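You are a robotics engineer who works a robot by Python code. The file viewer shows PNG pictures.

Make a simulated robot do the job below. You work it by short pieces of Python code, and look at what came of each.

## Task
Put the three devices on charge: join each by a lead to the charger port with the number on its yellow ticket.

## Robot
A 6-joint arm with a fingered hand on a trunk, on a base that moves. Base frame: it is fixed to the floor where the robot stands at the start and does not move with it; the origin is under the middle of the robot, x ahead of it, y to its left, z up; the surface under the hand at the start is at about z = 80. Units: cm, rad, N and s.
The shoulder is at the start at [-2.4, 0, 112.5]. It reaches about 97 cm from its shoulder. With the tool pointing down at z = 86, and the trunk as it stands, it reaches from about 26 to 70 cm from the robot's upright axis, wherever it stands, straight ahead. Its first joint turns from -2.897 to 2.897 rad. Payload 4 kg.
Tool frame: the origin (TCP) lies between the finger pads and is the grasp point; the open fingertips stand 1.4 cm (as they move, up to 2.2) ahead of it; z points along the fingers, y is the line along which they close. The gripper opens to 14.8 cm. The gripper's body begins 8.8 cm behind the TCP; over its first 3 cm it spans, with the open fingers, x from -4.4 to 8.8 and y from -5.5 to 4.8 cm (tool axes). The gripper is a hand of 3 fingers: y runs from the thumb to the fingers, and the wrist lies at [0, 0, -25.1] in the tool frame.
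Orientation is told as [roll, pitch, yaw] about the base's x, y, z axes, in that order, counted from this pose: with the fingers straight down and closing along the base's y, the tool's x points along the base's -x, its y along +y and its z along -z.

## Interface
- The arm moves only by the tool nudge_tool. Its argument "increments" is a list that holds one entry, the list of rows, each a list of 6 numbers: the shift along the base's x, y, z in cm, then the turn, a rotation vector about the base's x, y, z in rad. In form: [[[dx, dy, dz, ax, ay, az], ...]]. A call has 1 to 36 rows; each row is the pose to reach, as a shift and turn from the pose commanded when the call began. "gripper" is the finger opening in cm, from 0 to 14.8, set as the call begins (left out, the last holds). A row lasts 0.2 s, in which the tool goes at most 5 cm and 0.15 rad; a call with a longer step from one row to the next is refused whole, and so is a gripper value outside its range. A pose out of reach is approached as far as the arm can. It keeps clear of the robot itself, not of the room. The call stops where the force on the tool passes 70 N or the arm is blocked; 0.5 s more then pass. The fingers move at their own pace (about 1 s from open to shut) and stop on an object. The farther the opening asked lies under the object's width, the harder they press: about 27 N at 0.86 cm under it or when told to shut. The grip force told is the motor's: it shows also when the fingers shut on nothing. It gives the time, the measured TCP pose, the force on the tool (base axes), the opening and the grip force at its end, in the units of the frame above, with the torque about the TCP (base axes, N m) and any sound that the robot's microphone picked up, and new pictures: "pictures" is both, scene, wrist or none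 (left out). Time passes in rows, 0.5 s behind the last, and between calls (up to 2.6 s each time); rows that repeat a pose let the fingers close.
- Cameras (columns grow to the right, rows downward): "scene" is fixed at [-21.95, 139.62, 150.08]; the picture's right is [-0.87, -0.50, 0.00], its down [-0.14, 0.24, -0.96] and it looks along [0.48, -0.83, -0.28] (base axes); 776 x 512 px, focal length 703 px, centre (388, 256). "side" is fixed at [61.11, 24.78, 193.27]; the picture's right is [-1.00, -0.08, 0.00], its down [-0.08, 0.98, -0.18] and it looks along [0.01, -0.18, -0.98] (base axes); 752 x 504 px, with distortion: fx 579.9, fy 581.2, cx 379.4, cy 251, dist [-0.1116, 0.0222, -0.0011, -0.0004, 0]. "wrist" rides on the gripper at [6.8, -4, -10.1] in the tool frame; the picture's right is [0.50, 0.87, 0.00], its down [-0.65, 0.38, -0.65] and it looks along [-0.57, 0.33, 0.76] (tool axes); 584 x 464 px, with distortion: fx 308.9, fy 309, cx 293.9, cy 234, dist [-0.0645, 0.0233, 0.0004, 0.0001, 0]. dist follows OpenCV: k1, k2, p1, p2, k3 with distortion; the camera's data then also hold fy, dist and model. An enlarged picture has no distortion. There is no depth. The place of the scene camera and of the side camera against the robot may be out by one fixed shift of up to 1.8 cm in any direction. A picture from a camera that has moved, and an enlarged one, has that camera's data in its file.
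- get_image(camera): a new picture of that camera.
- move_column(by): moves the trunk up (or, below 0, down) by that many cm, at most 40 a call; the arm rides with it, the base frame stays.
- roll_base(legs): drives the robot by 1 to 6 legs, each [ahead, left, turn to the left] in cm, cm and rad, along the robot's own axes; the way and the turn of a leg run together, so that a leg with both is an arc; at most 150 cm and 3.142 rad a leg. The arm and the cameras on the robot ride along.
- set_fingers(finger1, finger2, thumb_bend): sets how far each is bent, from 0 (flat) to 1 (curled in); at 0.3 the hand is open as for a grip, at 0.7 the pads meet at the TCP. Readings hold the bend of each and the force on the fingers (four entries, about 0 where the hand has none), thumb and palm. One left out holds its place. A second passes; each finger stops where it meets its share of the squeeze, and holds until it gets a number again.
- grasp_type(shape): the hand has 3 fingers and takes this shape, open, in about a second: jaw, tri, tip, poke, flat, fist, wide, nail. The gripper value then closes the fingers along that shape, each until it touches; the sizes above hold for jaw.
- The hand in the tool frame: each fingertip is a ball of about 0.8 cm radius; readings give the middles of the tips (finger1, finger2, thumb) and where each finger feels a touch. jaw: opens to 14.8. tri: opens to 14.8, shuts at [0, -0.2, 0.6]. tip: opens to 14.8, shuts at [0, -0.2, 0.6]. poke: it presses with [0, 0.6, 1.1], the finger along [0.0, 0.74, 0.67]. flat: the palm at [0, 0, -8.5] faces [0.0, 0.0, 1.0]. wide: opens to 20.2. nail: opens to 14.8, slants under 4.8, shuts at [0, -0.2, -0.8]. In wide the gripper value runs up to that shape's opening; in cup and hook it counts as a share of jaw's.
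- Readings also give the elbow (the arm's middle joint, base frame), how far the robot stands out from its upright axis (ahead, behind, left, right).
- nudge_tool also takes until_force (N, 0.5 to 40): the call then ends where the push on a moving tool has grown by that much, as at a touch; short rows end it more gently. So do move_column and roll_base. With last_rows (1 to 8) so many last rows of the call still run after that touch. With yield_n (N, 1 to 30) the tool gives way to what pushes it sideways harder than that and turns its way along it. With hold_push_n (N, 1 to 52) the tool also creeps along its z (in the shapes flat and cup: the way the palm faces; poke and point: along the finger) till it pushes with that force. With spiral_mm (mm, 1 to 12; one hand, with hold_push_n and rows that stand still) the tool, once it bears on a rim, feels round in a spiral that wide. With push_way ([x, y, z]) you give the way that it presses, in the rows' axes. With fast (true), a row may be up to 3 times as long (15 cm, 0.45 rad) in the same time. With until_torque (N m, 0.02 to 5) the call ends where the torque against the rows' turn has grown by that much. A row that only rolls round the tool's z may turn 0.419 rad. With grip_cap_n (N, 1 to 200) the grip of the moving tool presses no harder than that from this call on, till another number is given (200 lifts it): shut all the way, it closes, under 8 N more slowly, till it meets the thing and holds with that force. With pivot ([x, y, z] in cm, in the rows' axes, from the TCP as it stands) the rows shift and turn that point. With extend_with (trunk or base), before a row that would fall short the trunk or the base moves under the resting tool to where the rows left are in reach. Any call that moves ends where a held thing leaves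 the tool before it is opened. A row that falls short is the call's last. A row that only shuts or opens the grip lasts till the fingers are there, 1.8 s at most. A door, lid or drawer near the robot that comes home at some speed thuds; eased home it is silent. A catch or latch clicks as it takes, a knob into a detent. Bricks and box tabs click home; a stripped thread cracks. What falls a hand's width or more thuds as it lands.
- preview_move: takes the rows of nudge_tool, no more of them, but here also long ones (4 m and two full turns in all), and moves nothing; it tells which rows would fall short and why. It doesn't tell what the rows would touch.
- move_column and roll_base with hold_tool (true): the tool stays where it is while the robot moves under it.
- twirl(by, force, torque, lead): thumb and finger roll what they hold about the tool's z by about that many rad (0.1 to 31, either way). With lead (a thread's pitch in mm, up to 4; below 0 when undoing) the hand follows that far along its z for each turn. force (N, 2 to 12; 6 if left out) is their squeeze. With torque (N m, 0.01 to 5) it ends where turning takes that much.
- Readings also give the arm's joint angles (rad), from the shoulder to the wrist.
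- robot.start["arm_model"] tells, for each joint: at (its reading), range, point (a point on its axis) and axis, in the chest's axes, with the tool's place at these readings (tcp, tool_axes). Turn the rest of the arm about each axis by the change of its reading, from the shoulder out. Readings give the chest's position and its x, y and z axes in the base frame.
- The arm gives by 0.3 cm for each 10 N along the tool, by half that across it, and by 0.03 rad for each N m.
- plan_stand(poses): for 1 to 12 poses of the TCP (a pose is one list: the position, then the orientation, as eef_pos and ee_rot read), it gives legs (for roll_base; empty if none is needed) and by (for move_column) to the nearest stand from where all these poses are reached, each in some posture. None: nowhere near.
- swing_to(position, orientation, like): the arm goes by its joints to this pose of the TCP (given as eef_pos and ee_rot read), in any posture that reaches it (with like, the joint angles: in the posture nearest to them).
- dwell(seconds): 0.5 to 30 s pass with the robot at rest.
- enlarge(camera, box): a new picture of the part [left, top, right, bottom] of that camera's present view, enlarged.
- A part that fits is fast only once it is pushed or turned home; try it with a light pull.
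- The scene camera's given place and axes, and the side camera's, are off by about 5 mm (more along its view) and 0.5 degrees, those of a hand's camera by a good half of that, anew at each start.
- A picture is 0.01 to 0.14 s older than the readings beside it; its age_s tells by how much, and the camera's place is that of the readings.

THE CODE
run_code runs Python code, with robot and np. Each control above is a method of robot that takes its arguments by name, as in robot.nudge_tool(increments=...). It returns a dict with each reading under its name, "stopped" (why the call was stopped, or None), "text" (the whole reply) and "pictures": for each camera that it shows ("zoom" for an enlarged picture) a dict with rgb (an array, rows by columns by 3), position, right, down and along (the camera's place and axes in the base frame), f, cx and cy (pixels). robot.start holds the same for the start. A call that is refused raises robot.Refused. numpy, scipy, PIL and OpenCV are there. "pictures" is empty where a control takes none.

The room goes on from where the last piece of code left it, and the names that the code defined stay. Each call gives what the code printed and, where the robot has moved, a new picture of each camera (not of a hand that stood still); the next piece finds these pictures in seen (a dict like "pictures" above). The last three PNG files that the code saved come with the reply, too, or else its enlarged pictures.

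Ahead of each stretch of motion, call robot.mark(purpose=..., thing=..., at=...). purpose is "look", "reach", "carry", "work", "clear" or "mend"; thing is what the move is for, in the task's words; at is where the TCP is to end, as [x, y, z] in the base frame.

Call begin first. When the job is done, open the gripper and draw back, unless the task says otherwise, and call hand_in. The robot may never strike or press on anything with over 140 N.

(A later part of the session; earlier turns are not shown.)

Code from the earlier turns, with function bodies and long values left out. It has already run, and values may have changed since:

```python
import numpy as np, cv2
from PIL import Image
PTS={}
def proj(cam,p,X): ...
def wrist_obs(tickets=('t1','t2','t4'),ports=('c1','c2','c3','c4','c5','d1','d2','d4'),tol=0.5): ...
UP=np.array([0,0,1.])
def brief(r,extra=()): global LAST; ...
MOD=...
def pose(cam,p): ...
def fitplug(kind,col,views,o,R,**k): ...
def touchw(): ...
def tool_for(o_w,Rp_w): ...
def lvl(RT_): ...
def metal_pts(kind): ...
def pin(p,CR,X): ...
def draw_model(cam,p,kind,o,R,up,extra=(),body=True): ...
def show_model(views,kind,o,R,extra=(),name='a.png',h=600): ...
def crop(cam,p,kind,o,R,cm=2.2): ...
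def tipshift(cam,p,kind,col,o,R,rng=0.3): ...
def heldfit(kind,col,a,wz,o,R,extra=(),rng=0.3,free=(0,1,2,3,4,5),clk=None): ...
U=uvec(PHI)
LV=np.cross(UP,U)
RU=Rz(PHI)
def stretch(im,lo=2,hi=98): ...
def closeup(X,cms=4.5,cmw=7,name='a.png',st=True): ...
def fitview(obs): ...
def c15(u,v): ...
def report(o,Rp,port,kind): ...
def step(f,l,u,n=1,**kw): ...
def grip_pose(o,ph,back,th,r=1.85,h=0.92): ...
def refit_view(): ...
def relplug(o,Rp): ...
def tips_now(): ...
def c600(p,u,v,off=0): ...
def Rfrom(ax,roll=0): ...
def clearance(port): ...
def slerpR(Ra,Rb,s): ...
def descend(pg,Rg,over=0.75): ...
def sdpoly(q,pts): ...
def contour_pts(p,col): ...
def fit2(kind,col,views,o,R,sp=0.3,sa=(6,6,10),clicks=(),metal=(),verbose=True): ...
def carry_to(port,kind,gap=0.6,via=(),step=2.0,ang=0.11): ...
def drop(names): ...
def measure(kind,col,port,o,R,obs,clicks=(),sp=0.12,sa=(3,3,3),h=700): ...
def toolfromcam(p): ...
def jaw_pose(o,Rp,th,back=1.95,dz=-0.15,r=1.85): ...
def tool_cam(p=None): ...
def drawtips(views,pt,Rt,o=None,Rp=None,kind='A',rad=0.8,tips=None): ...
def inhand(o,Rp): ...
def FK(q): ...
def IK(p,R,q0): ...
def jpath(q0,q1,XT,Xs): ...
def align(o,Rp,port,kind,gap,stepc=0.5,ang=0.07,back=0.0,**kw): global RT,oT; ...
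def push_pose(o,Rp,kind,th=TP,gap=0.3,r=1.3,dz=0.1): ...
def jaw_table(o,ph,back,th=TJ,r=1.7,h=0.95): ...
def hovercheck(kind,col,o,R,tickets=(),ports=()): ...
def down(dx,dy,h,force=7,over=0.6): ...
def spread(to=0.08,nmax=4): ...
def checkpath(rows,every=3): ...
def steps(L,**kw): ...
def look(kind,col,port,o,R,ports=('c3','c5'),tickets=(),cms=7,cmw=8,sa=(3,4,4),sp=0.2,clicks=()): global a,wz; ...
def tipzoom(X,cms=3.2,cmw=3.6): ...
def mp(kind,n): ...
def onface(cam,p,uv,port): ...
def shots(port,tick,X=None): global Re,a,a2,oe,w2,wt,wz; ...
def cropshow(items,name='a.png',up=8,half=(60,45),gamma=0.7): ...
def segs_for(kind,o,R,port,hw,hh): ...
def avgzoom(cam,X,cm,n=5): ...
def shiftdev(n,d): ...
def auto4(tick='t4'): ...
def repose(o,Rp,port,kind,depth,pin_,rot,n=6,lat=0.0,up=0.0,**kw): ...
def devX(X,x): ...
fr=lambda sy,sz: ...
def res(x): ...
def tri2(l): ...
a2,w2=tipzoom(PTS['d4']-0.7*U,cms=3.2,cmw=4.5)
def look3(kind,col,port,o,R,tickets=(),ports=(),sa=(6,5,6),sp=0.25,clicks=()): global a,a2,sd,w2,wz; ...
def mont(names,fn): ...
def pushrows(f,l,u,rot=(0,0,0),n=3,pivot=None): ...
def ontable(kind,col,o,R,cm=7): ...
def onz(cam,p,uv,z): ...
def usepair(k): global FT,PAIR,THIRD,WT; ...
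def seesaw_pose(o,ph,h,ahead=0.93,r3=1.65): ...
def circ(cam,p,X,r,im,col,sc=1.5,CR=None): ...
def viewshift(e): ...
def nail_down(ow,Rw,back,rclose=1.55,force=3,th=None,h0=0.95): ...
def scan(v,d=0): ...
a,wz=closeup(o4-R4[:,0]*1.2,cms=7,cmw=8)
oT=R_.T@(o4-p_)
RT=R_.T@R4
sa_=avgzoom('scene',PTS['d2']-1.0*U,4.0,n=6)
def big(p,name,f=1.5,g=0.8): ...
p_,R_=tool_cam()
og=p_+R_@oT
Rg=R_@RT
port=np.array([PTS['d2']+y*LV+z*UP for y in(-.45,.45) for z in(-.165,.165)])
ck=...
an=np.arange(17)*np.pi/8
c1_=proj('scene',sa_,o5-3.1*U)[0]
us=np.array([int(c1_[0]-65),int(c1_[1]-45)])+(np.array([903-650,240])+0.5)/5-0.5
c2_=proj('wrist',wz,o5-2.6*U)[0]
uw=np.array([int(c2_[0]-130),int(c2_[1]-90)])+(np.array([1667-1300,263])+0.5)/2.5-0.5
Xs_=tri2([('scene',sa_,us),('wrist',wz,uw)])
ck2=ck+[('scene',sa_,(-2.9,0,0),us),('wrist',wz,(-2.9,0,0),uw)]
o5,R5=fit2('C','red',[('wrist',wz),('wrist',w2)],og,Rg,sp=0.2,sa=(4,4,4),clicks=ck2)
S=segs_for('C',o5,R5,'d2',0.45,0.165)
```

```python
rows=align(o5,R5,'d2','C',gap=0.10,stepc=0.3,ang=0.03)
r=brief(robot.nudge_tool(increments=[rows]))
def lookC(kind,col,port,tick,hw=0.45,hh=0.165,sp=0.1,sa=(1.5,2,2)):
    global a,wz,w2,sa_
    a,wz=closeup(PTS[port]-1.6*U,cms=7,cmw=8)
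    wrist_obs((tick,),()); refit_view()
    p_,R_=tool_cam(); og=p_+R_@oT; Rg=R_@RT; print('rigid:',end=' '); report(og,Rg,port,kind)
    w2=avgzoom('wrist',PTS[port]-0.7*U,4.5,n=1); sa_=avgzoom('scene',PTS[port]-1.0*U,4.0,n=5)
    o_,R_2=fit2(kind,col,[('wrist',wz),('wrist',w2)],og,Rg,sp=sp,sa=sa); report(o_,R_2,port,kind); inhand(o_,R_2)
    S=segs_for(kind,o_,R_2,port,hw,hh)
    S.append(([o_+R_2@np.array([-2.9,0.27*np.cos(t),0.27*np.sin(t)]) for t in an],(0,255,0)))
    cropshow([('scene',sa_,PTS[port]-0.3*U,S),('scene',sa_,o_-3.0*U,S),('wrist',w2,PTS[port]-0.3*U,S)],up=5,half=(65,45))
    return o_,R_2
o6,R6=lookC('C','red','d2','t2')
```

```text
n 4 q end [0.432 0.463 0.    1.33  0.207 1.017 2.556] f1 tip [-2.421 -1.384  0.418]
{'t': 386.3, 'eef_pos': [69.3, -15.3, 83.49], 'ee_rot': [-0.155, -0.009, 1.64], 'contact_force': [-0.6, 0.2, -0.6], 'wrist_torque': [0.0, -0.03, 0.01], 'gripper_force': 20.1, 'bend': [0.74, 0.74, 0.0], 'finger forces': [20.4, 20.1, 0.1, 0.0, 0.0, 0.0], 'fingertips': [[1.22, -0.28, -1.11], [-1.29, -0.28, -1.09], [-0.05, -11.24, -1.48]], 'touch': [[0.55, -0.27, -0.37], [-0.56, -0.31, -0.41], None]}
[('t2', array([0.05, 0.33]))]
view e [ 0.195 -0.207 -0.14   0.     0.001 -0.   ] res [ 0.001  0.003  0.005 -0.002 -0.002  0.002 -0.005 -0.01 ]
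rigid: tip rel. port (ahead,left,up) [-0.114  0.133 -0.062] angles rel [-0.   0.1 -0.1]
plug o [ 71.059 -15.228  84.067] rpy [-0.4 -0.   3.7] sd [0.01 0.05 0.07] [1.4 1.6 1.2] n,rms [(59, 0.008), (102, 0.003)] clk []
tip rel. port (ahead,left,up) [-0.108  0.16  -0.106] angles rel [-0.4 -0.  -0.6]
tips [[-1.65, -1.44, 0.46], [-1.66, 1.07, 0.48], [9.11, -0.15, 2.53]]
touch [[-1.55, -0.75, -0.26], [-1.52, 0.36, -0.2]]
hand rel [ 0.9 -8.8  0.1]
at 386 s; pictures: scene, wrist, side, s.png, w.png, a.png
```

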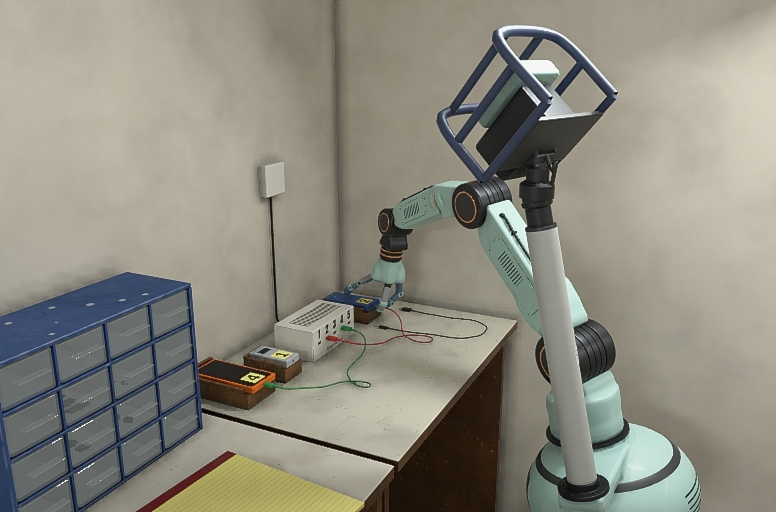

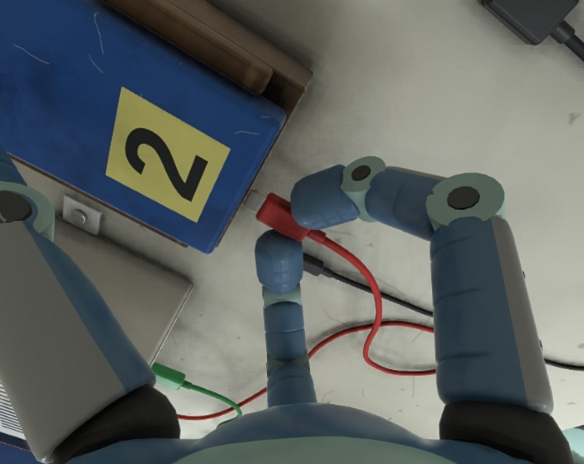

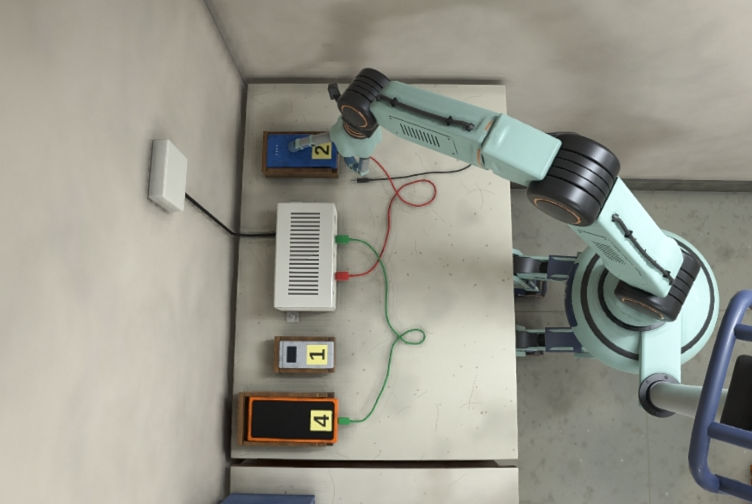

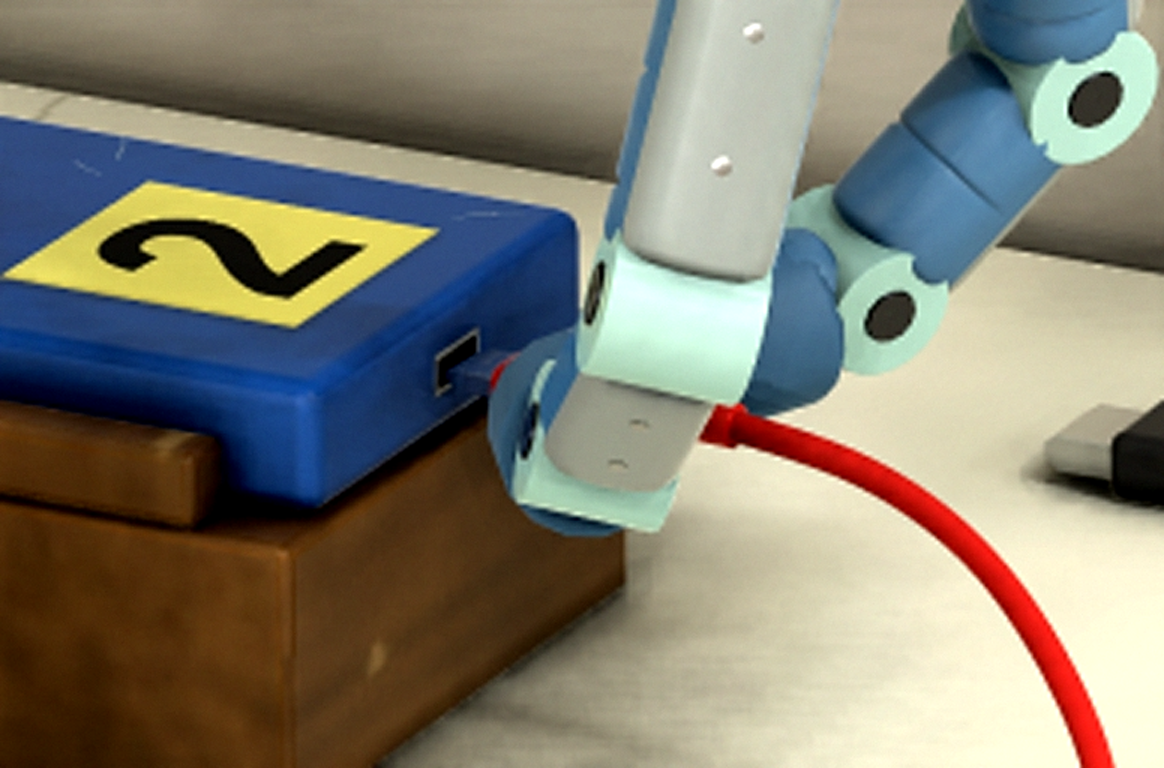

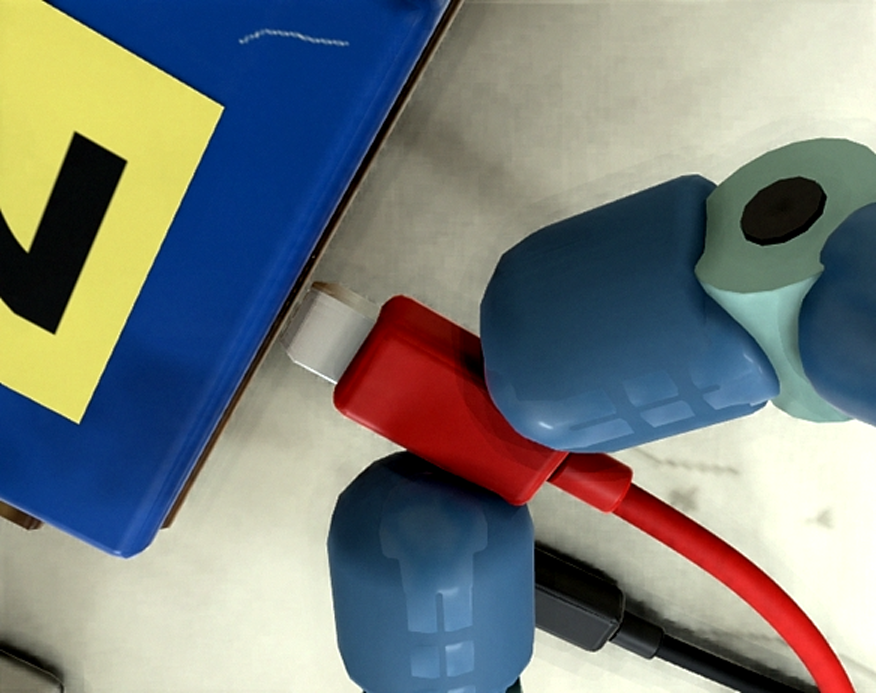

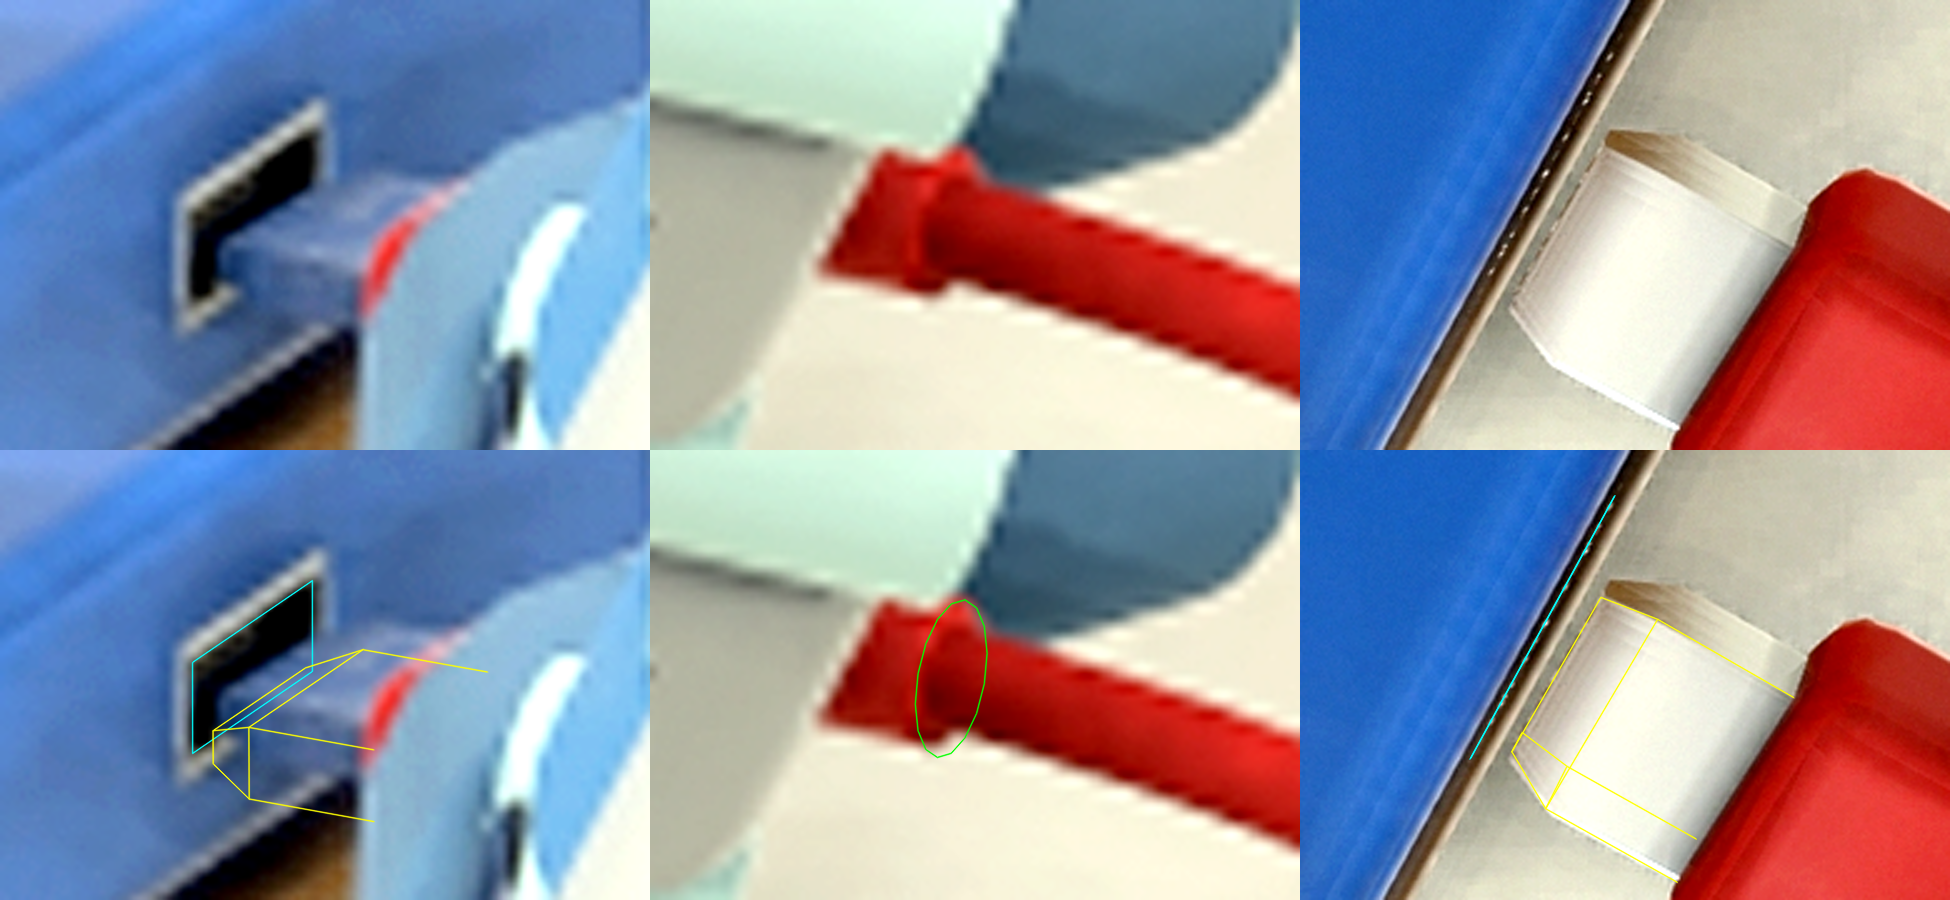

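```python
robot.mark(purpose="work",thing="red lead's small plug into the blue device",at=[70.1,-15.4,83.5])
r=steps([(0.02,-0.13,0.03),(0.12,-0.13,0.03),(0.2,-0.13,0.03)])
o6,R6=lookC('C','red','d2','t2',sp=0.03)
```

```text
{'t': 387.3, 'eef_pos': [69.56, -15.45, 83.4], 'ee_rot': [-0.157, -0.009, 1.64], 'contact_force': [-1.6, 1.3, -1.1], 'wrist_torque': [0.0, -0.02, 0.0], 'gripper_force': 19.8, 'bend': [0.75, 0.74, 0.0], 'finger forces': [19.7, 20.3, 0.1, 0.0, 0.1, 0.0], 'fingertips': [[1.22, -0.28, -1.11], [-1.29, -0.28, -1.09], [-0.05, -11.24, -1.48]], 'touch': [[0.65, -0.26, -0.37], [-0.53, -0.26, -0.42], None]}
[('t2', array([-0.05,  0.09]))]
view e [-0.013 -0.124 -0.     0.001  0.    -0.   ] res [-0.     0.002  0.007 -0.006 -0.003  0.008 -0.001 -0.006]
rigid: tip rel. port (ahead,left,up) [ 0.038  0.004 -0.221] angles rel [-0.  -0.1 -0.1]
plug o [ 71.217 -15.334  83.991] rpy [-0.4 -1.7  5.2] sd [0.01 0.02 0.03] [1.4 1.7 1.2] n,rms [(54, 0.017), (100, 0.015)] clk []
tip rel. port (ahead,left,up) [ 0.042  0.06  -0.162] angles rel [-0.4 -1.7  0.9]
tips [[-1.68, -1.4, 0.42], [-1.62, 1.11, 0.44], [9.17, -0.4, 2.19]]
touch [[-1.59, -0.82, -0.31], [-1.57, 0.36, -0.24]]
hand rel [ 1.  -7.3 -1.4]
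at 388 s; pictures: scene, wrist, side, s.png, w.png, a.png
```

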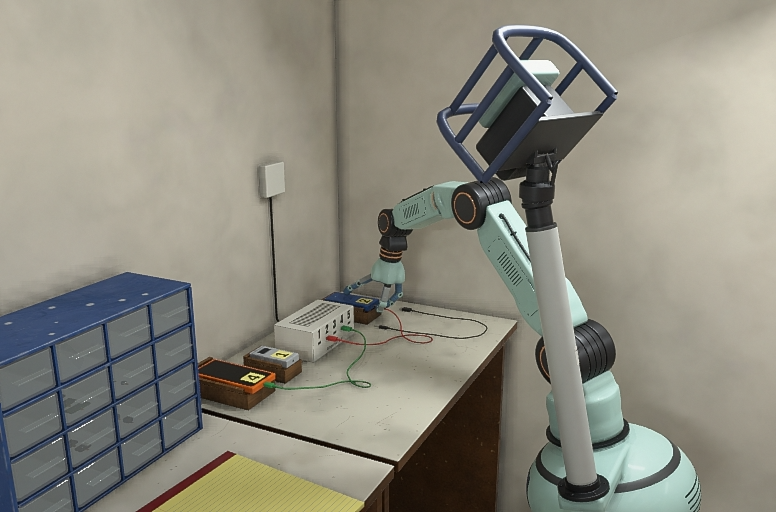

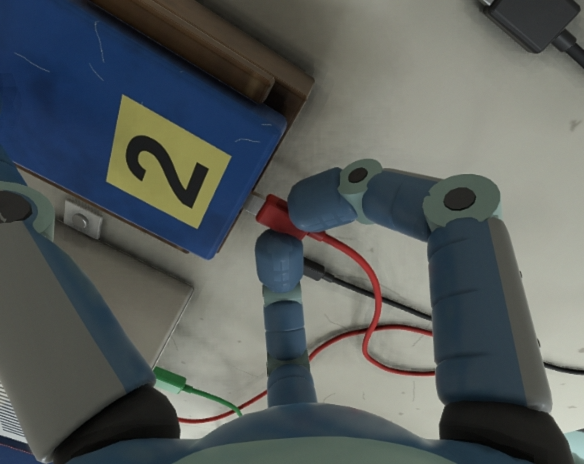

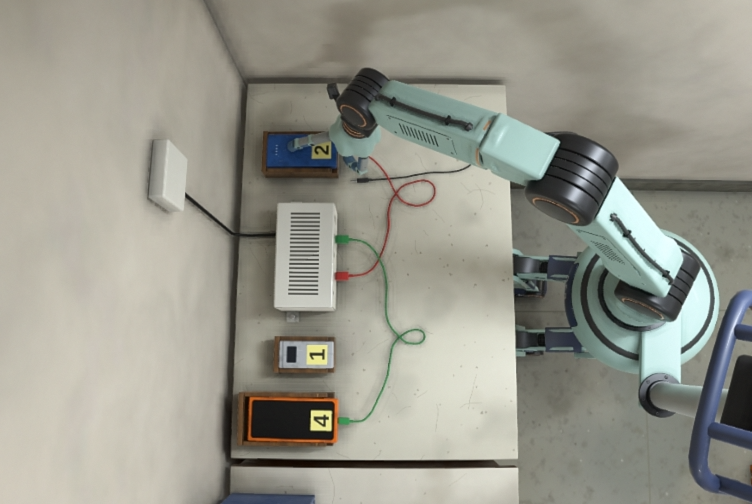

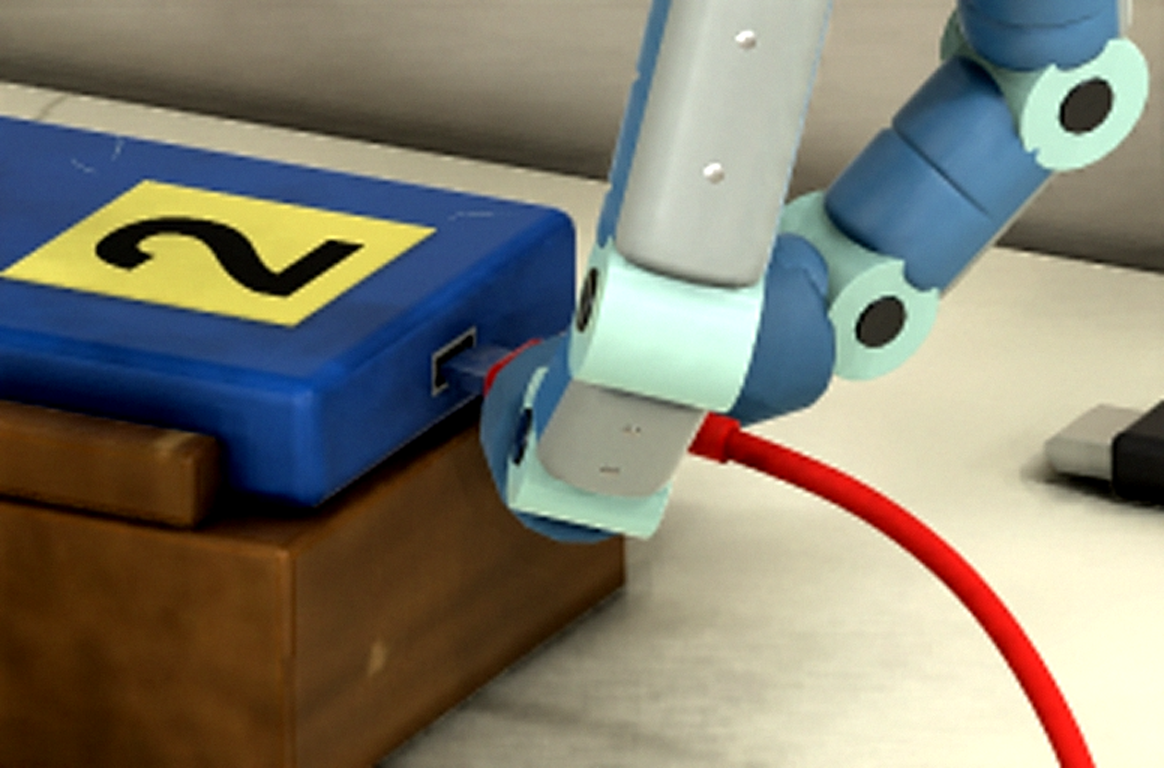

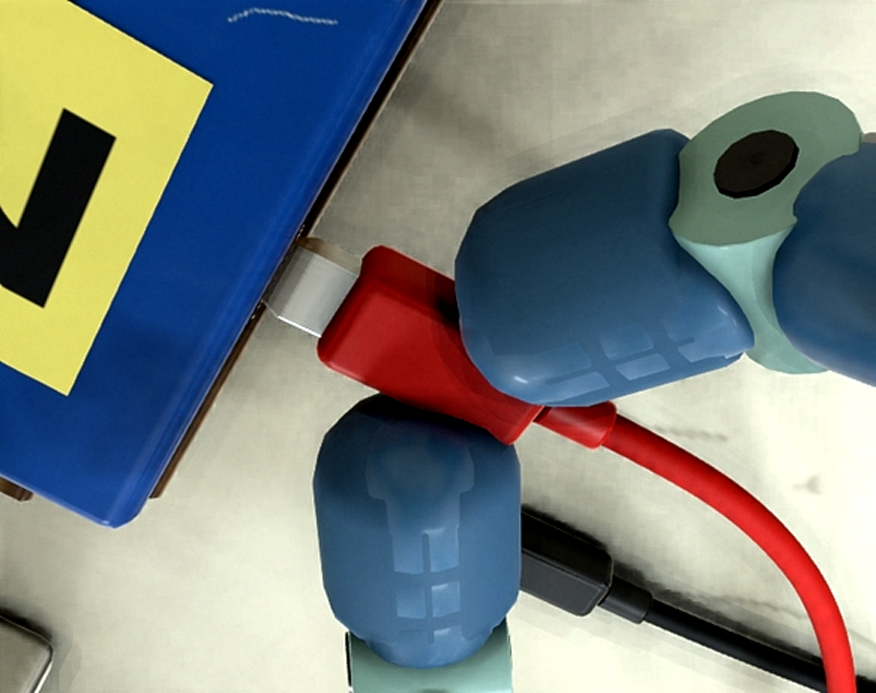

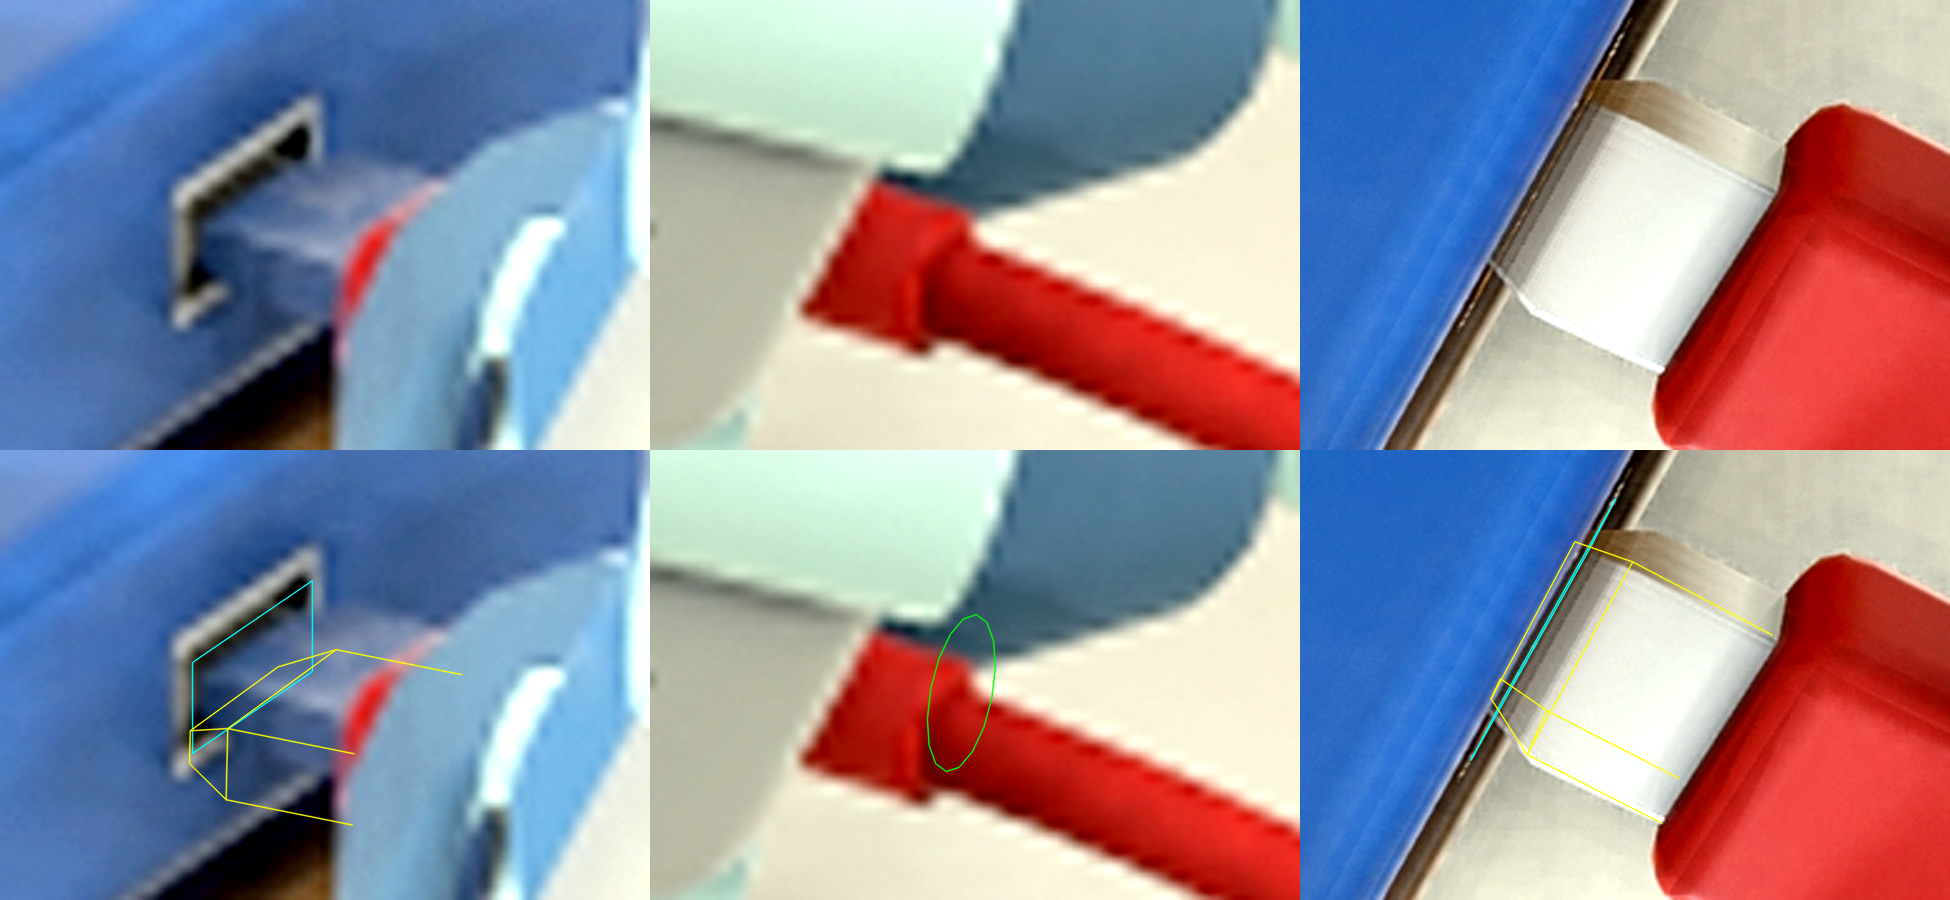

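```python
def cropuv(cam,p,X,u,v,half=(65,45),up=5):
    c=proj(cam,p,X)[0]; hx,hy=half if cam=='scene' else (half[0]*2,half[1]*2); u_=up if cam=='scene' else up/2
    return np.array([int(c[0]-hx),int(c[1]-hy)])+(np.array([u,v])+0.5)/u_-0.5
us=cropuv('scene',sa_,o6-3.0*U,935-650,281); uw=c15(610,426)
t1_=cropuv('scene',sa_,PTS['d2']-0.3*U,203,240); t2_=cropuv('scene',sa_,PTS['d2']-0.3*U,345,155)
ck2=[('scene',sa_,(0.66,0.34,0.0),t1_),('scene',sa_,(0.48,-0.42,0.13),t2_),('scene',sa_,(-2.9,0,0),us),('wrist',wz,(-2.9,0,0),uw),
     ('wrist',w2,(0.48,0.42,0.13),cropuv('wrist',w2,PTS['d2']-0.3*U,1533-1300,313)),('wrist',w2,(0.48,-0.42,-0.13),cropuv('wrist',w2,PTS['d2']-0.3*U,1655-1300,82))]
o7,R7=fit2('C','red',[('wrist',wz),('wrist',w2)],o6,R6,sp=0.3,sa=(15,10,10),clicks=ck2); report(o7,R7,'d2','C'); inhand(o7,R7)
S=segs_for('C',o7,R7,'d2',0.45,0.165)
S.append(([o7+R7@np.array([-2.9,0.27*np.cos(t),0.27*np.sin(t)]) for t in an],(0,255,0)))
cropshow([('scene',sa_,PTS['d2']-0.3*U,S),('scene',sa_,o6-3.0*U,S),('wrist',w2,PTS['d2']-0.3*U,S)],up=5,half=(65,45))
show_model([('wrist',wz),('wrist',w2)],'C',o7,R7,name='w.png',h=800)
```

```text
plug o [ 71.221 -15.394  84.1  ] rpy [-1.2 -6.7  3.7] sd [0.01 0.01 0.01] [1.9 0.4 0.4] n,rms [(54, 0.009), (99, 0.009)] clk [-0.02  0.02  0.02 -0.01  0.07  0.01 -0.06 -0.   -0.03  0.   -0.02 -0.02]
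tip rel. port (ahead,left,up) [ 0.037 -0.017  0.004] angles rel [-1.2 -6.7 -0.6]
tips [[-1.61, -1.39, 0.43], [-1.62, 1.12, 0.49], [9.32, -0.12, 1.27]]
touch [[-1.6, -0.8, -0.29], [-1.61, 0.38, -0.21]]
hand rel [ 1.8 -2.3  0.1]
at 388 s; pictures: a.png
```

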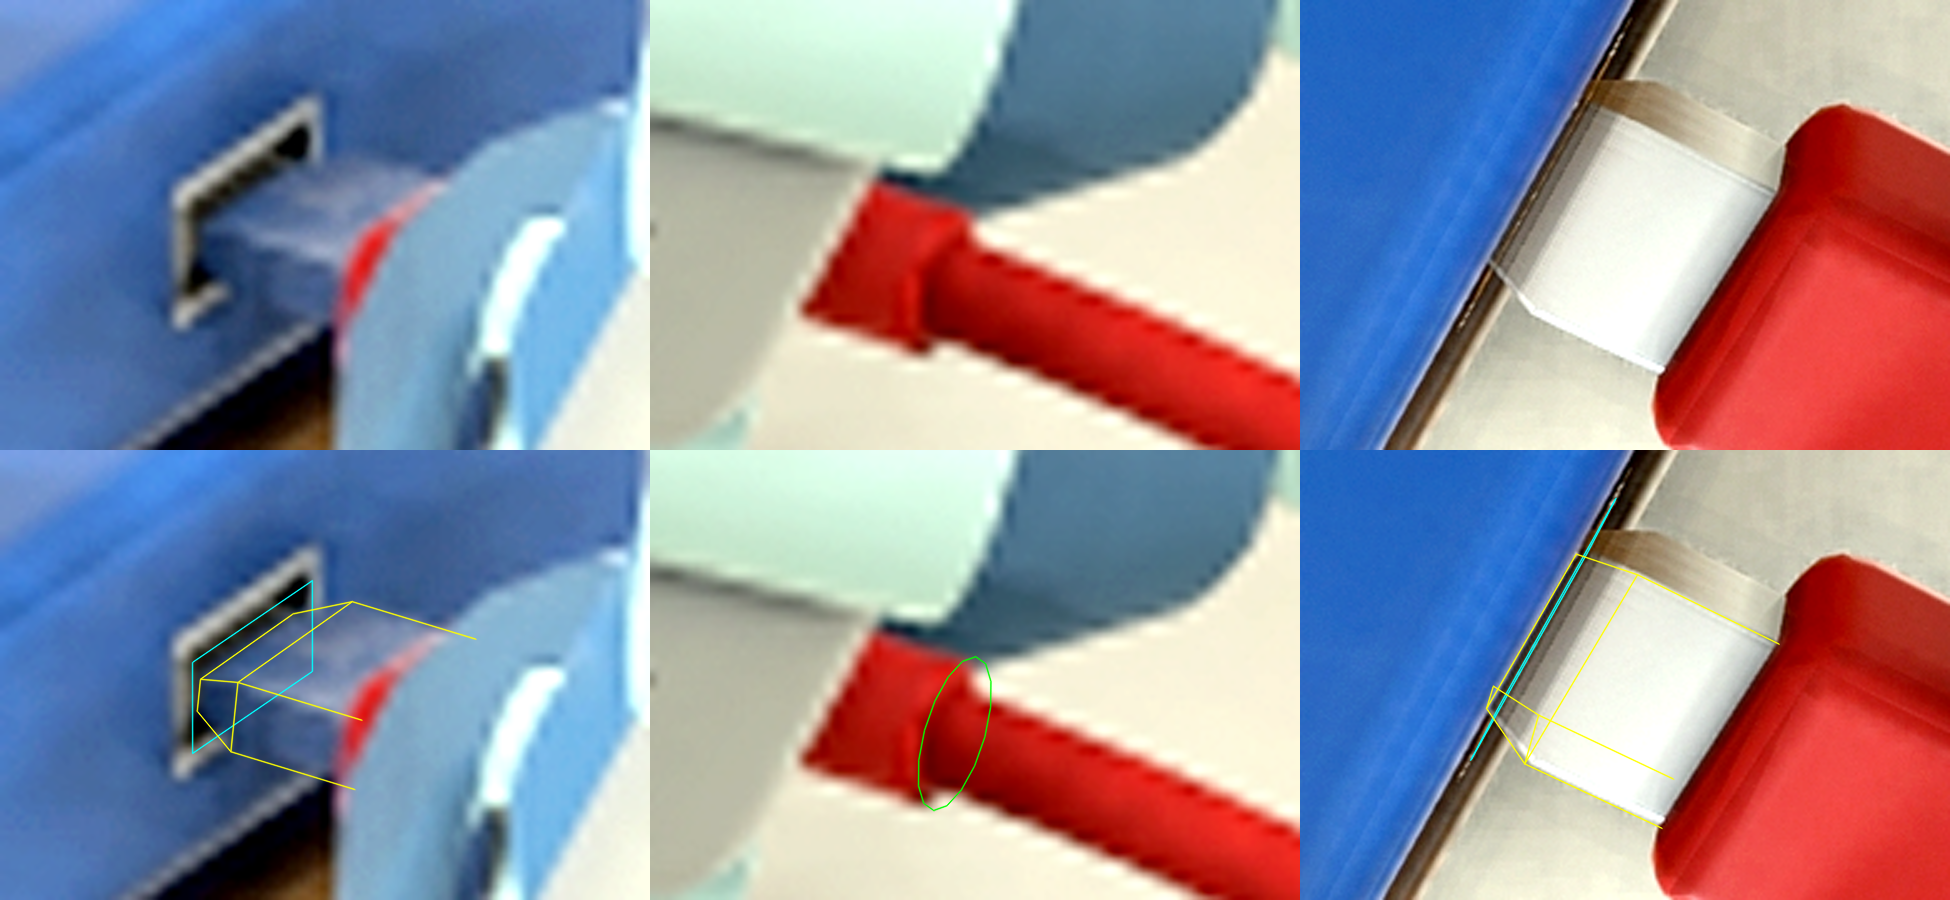

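```python
p_,R_=tool_cam(); oT=R_.T@(o7-p_); RT=R_.T@R7
r=steps([(0.10,0.03,0.07),(0.18,0.03,0.17),(0.26,0.03,0.28)])
def devshift(n):
    """device shift from its ticket in the scene and overhead pictures is not resolved here; use port frame overlay"""
    pass
o6,R6=lookC('C','red','d2','t2',sp=0.05,sa=(3,8,3))
```

```text
{'t': 388.8, 'eef_pos': [69.61, -15.44, 83.71], 'ee_rot': [-0.155, -0.009, 1.64], 'contact_force': [-3.8, 0.3, -1.5], 'wrist_torque': [-0.01, 0.0, 0.01], 'gripper_force': 19.7, 'bend': [0.75, 0.75, 0.0], 'finger forces': [19.4, 20.2, 0.1, 0.0, 0.0, 0.0], 'fingertips': [[1.1, -0.28, -1.05], [-1.18, -0.3, -1.02], [-0.05, -11.24, -1.48]], 'touch': [[0.61, -0.22, -0.56], [-0.71, -0.26, -0.51], None]}
[('t2', array([-0.09,  0.16]))]
view e [ 0.02  -0.114 -0.157  0.     0.     0.   ] res [ 0.002  0.004  0.006 -0.001 -0.002  0.001 -0.004 -0.007]
rigid: tip rel. port (ahead,left,up) [ 0.111 -0.013  0.278] angles rel [-1.2 -6.6 -0.5]
plug o [ 71.288 -15.436  84.246] rpy [-2.7 -1.5  1.9] sd [0.01 0.03 0.04] [2.5 2.4 1.4] n,rms [(53, 0.008), (100, 0.005)] clk []
tip rel. port (ahead,left,up) [ 0.105 -0.085  0.09 ] angles rel [-2.7 -1.5 -2.4]
tips [[-1.58, -1.28, 0.32], [-1.64, 1.0, 0.43], [9.18, 0.15, 2.24]]
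touch [[-1.6, -0.76, -0.14], [-1.6, 0.56, -0.11]]
hand rel [ 3.3 -7.5  1.6]
at 389 s; pictures: scene, wrist, side, s.png, w.png, a.png
```

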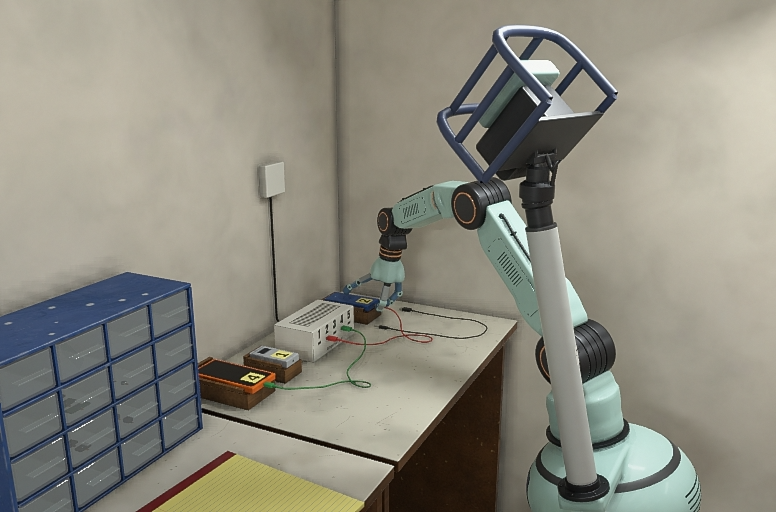

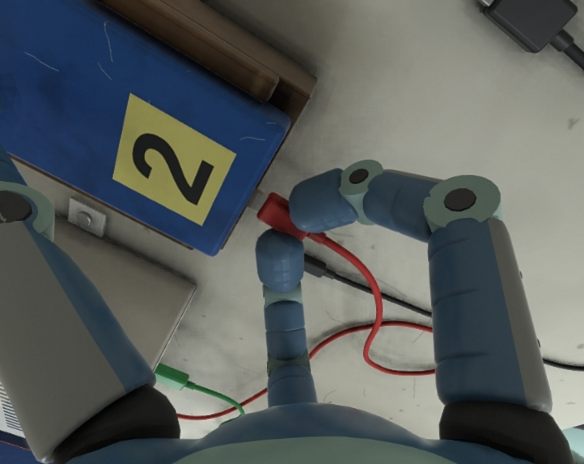

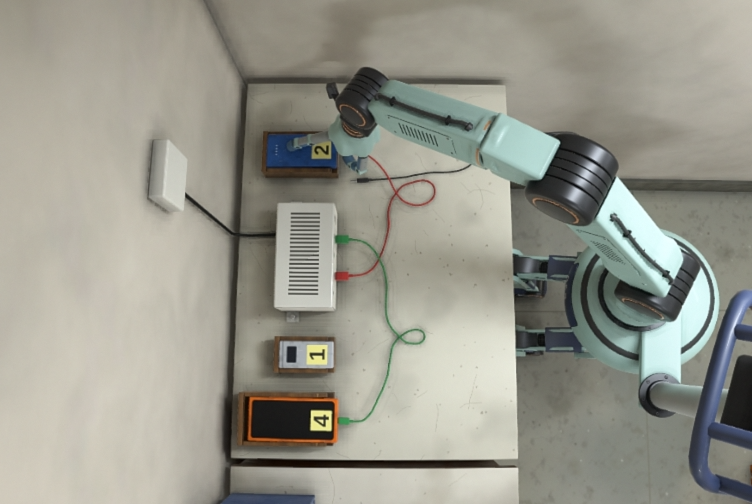

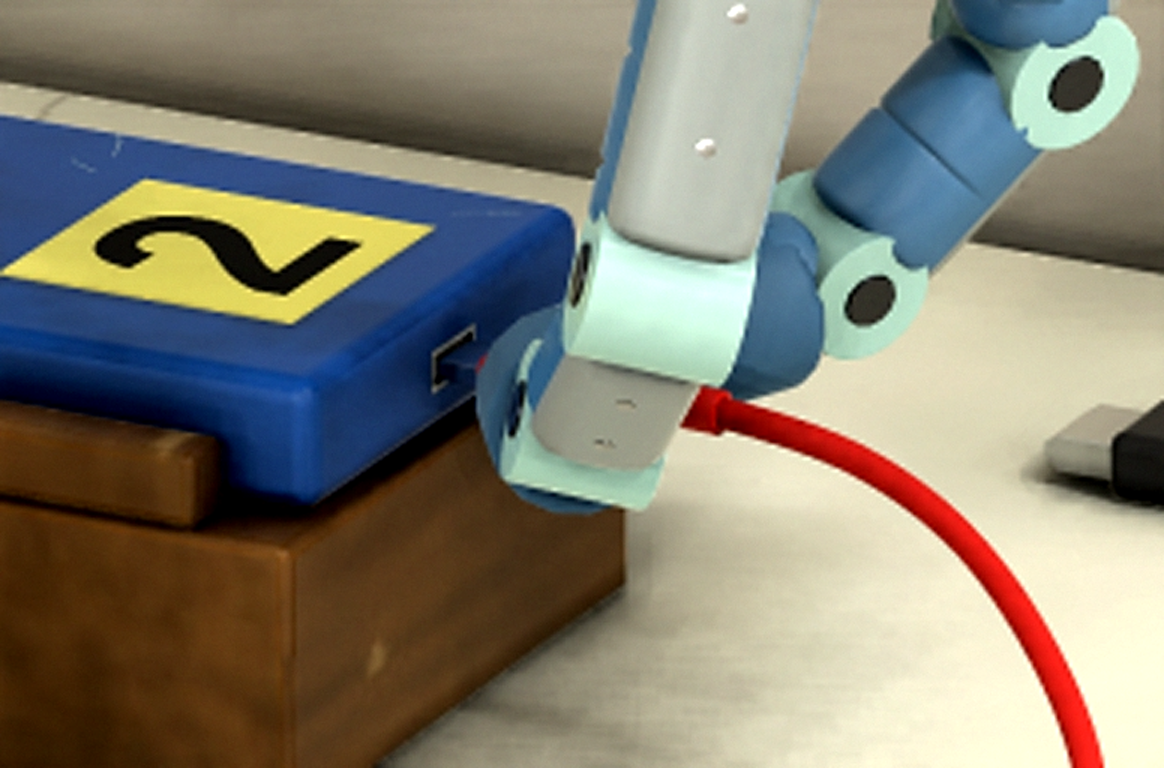

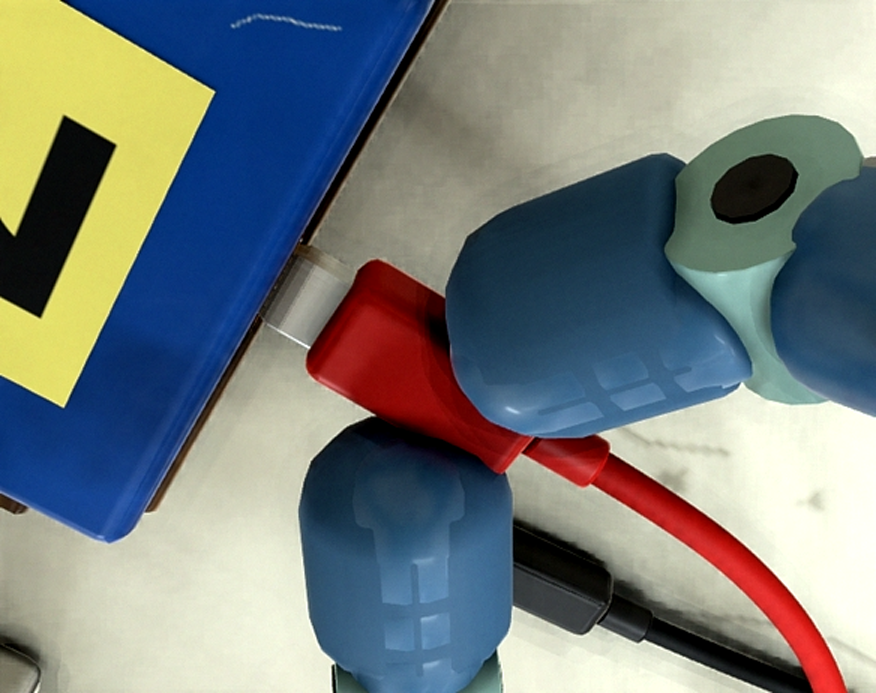

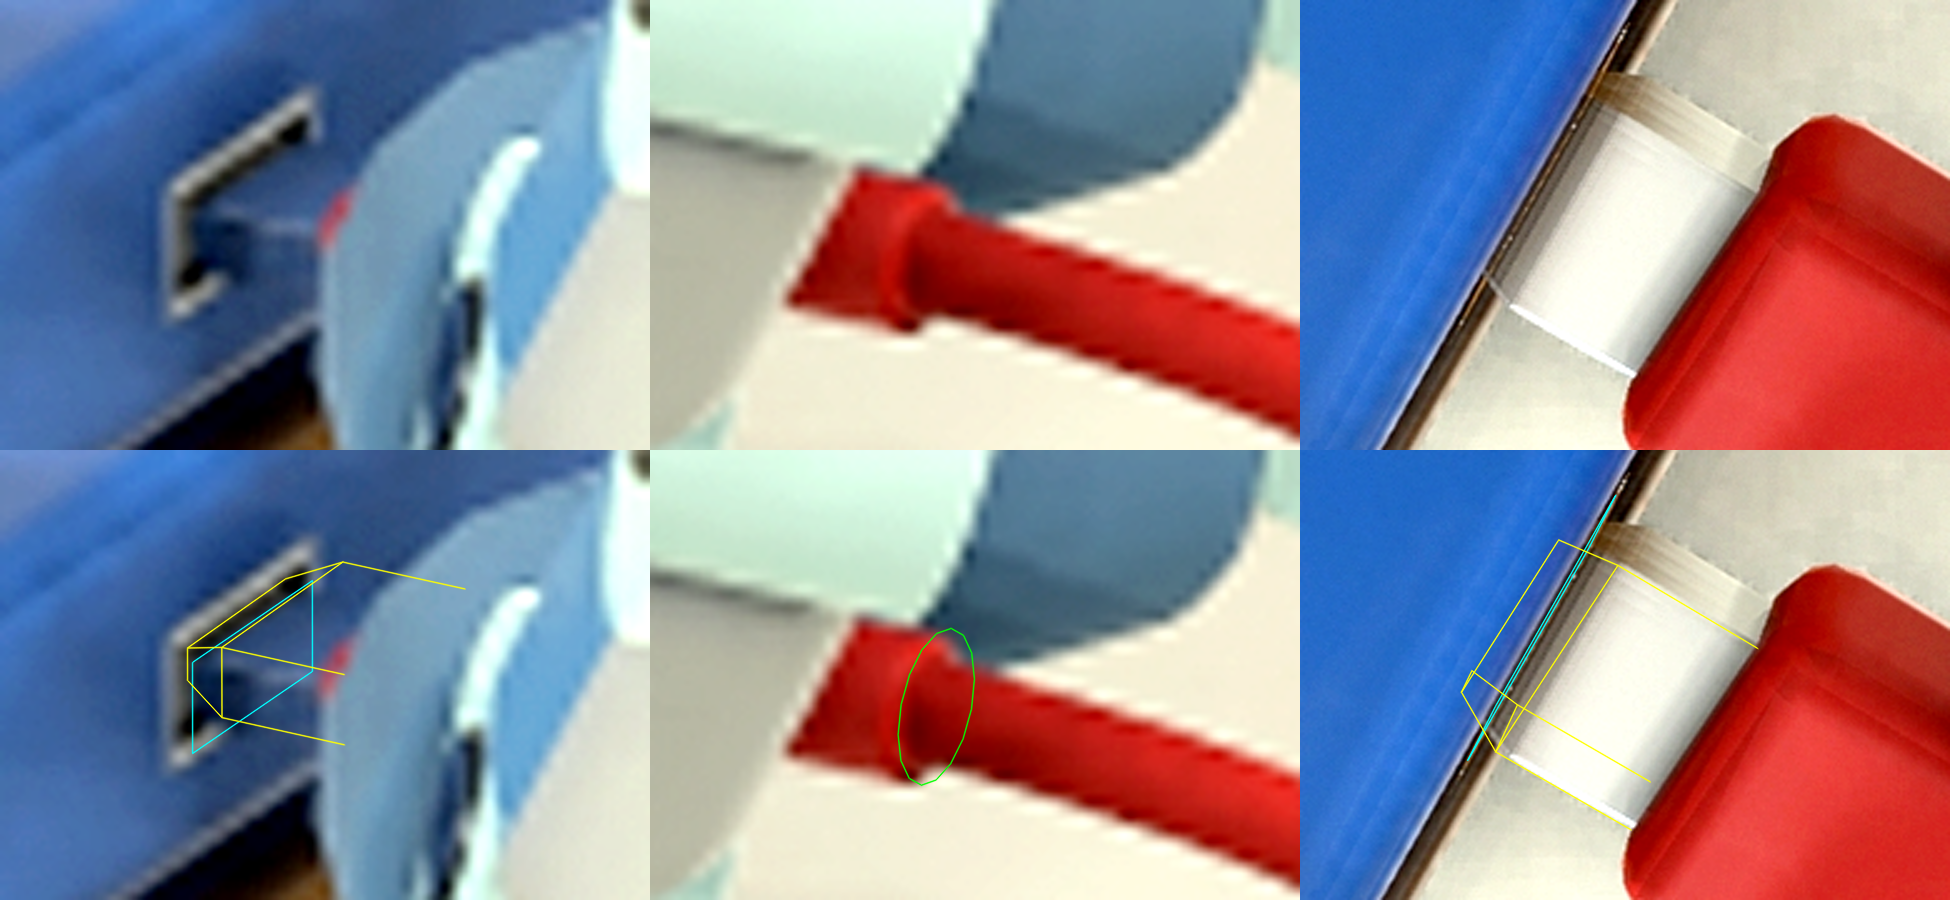

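```python
shiftdev('2',0.06*U)
p_,R_=tool_cam(); oT=R_.T@(o6-p_); RT=R_.T@R6
r=steps([(0.15,0.0,-0.01),(0.3,0.0,-0.02),(0.45,0.0,-0.03)])
o6,R6=lookC('C','red','d2','t2',sp=0.15,sa=(3,8,3))
```

```text
{'t': 389.7, 'eef_pos': [70.13, -15.41, 83.7], 'ee_rot': [-0.155, -0.009, 1.64], 'contact_force': [-8.5, -1.0, -1.0], 'wrist_torque': [-0.02, -0.07, 0.0], 'gripper_force': 21.3, 'bend': [0.75, 0.74, 0.0], 'finger forces': [20.6, 21.9, 0.0, 0.1, 0.0, 0.0], 'fingertips': [[1.07, -0.25, -1.06], [-1.21, -0.23, -1.04], [-0.05, -11.24, -1.48]], 'touch': [[0.62, -0.14, -0.37], [-0.73, -0.13, -0.47], None]}
[('t2', array([-0.04,  0.31]))]
view e [ 0.113 -0.267 -0.103  0.001  0.001 -0.   ] res [ 0.002  0.001  0.005 -0.006 -0.002  0.008 -0.003 -0.01 ]
rigid: tip rel. port (ahead,left,up) [ 0.401 -0.187  0.094] angles rel [-2.7 -1.5 -2.4]
plug o [ 71.5   -15.449  84.189] rpy [-3.9 -3.3  3.6] sd [0.02 0.07 0.1 ] [2.5 2.3 1.4] n,rms [(53, 0.008), (98, 0.006)] clk []
tip rel. port (ahead,left,up) [ 0.255 -0.094  0.054] angles rel [-3.9 -3.3 -0.7]
tips [[-1.49, -1.28, 0.41], [-1.52, 0.99, 0.56], [9.4, -0.23, 1.98]]
touch [[-1.53, -0.78, -0.25], [-1.56, 0.56, -0.05]]
hand rel [ 4.5 -5.6 -0.1]
at 390 s; pictures: scene, wrist, side, s.png, w.png, a.png
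```

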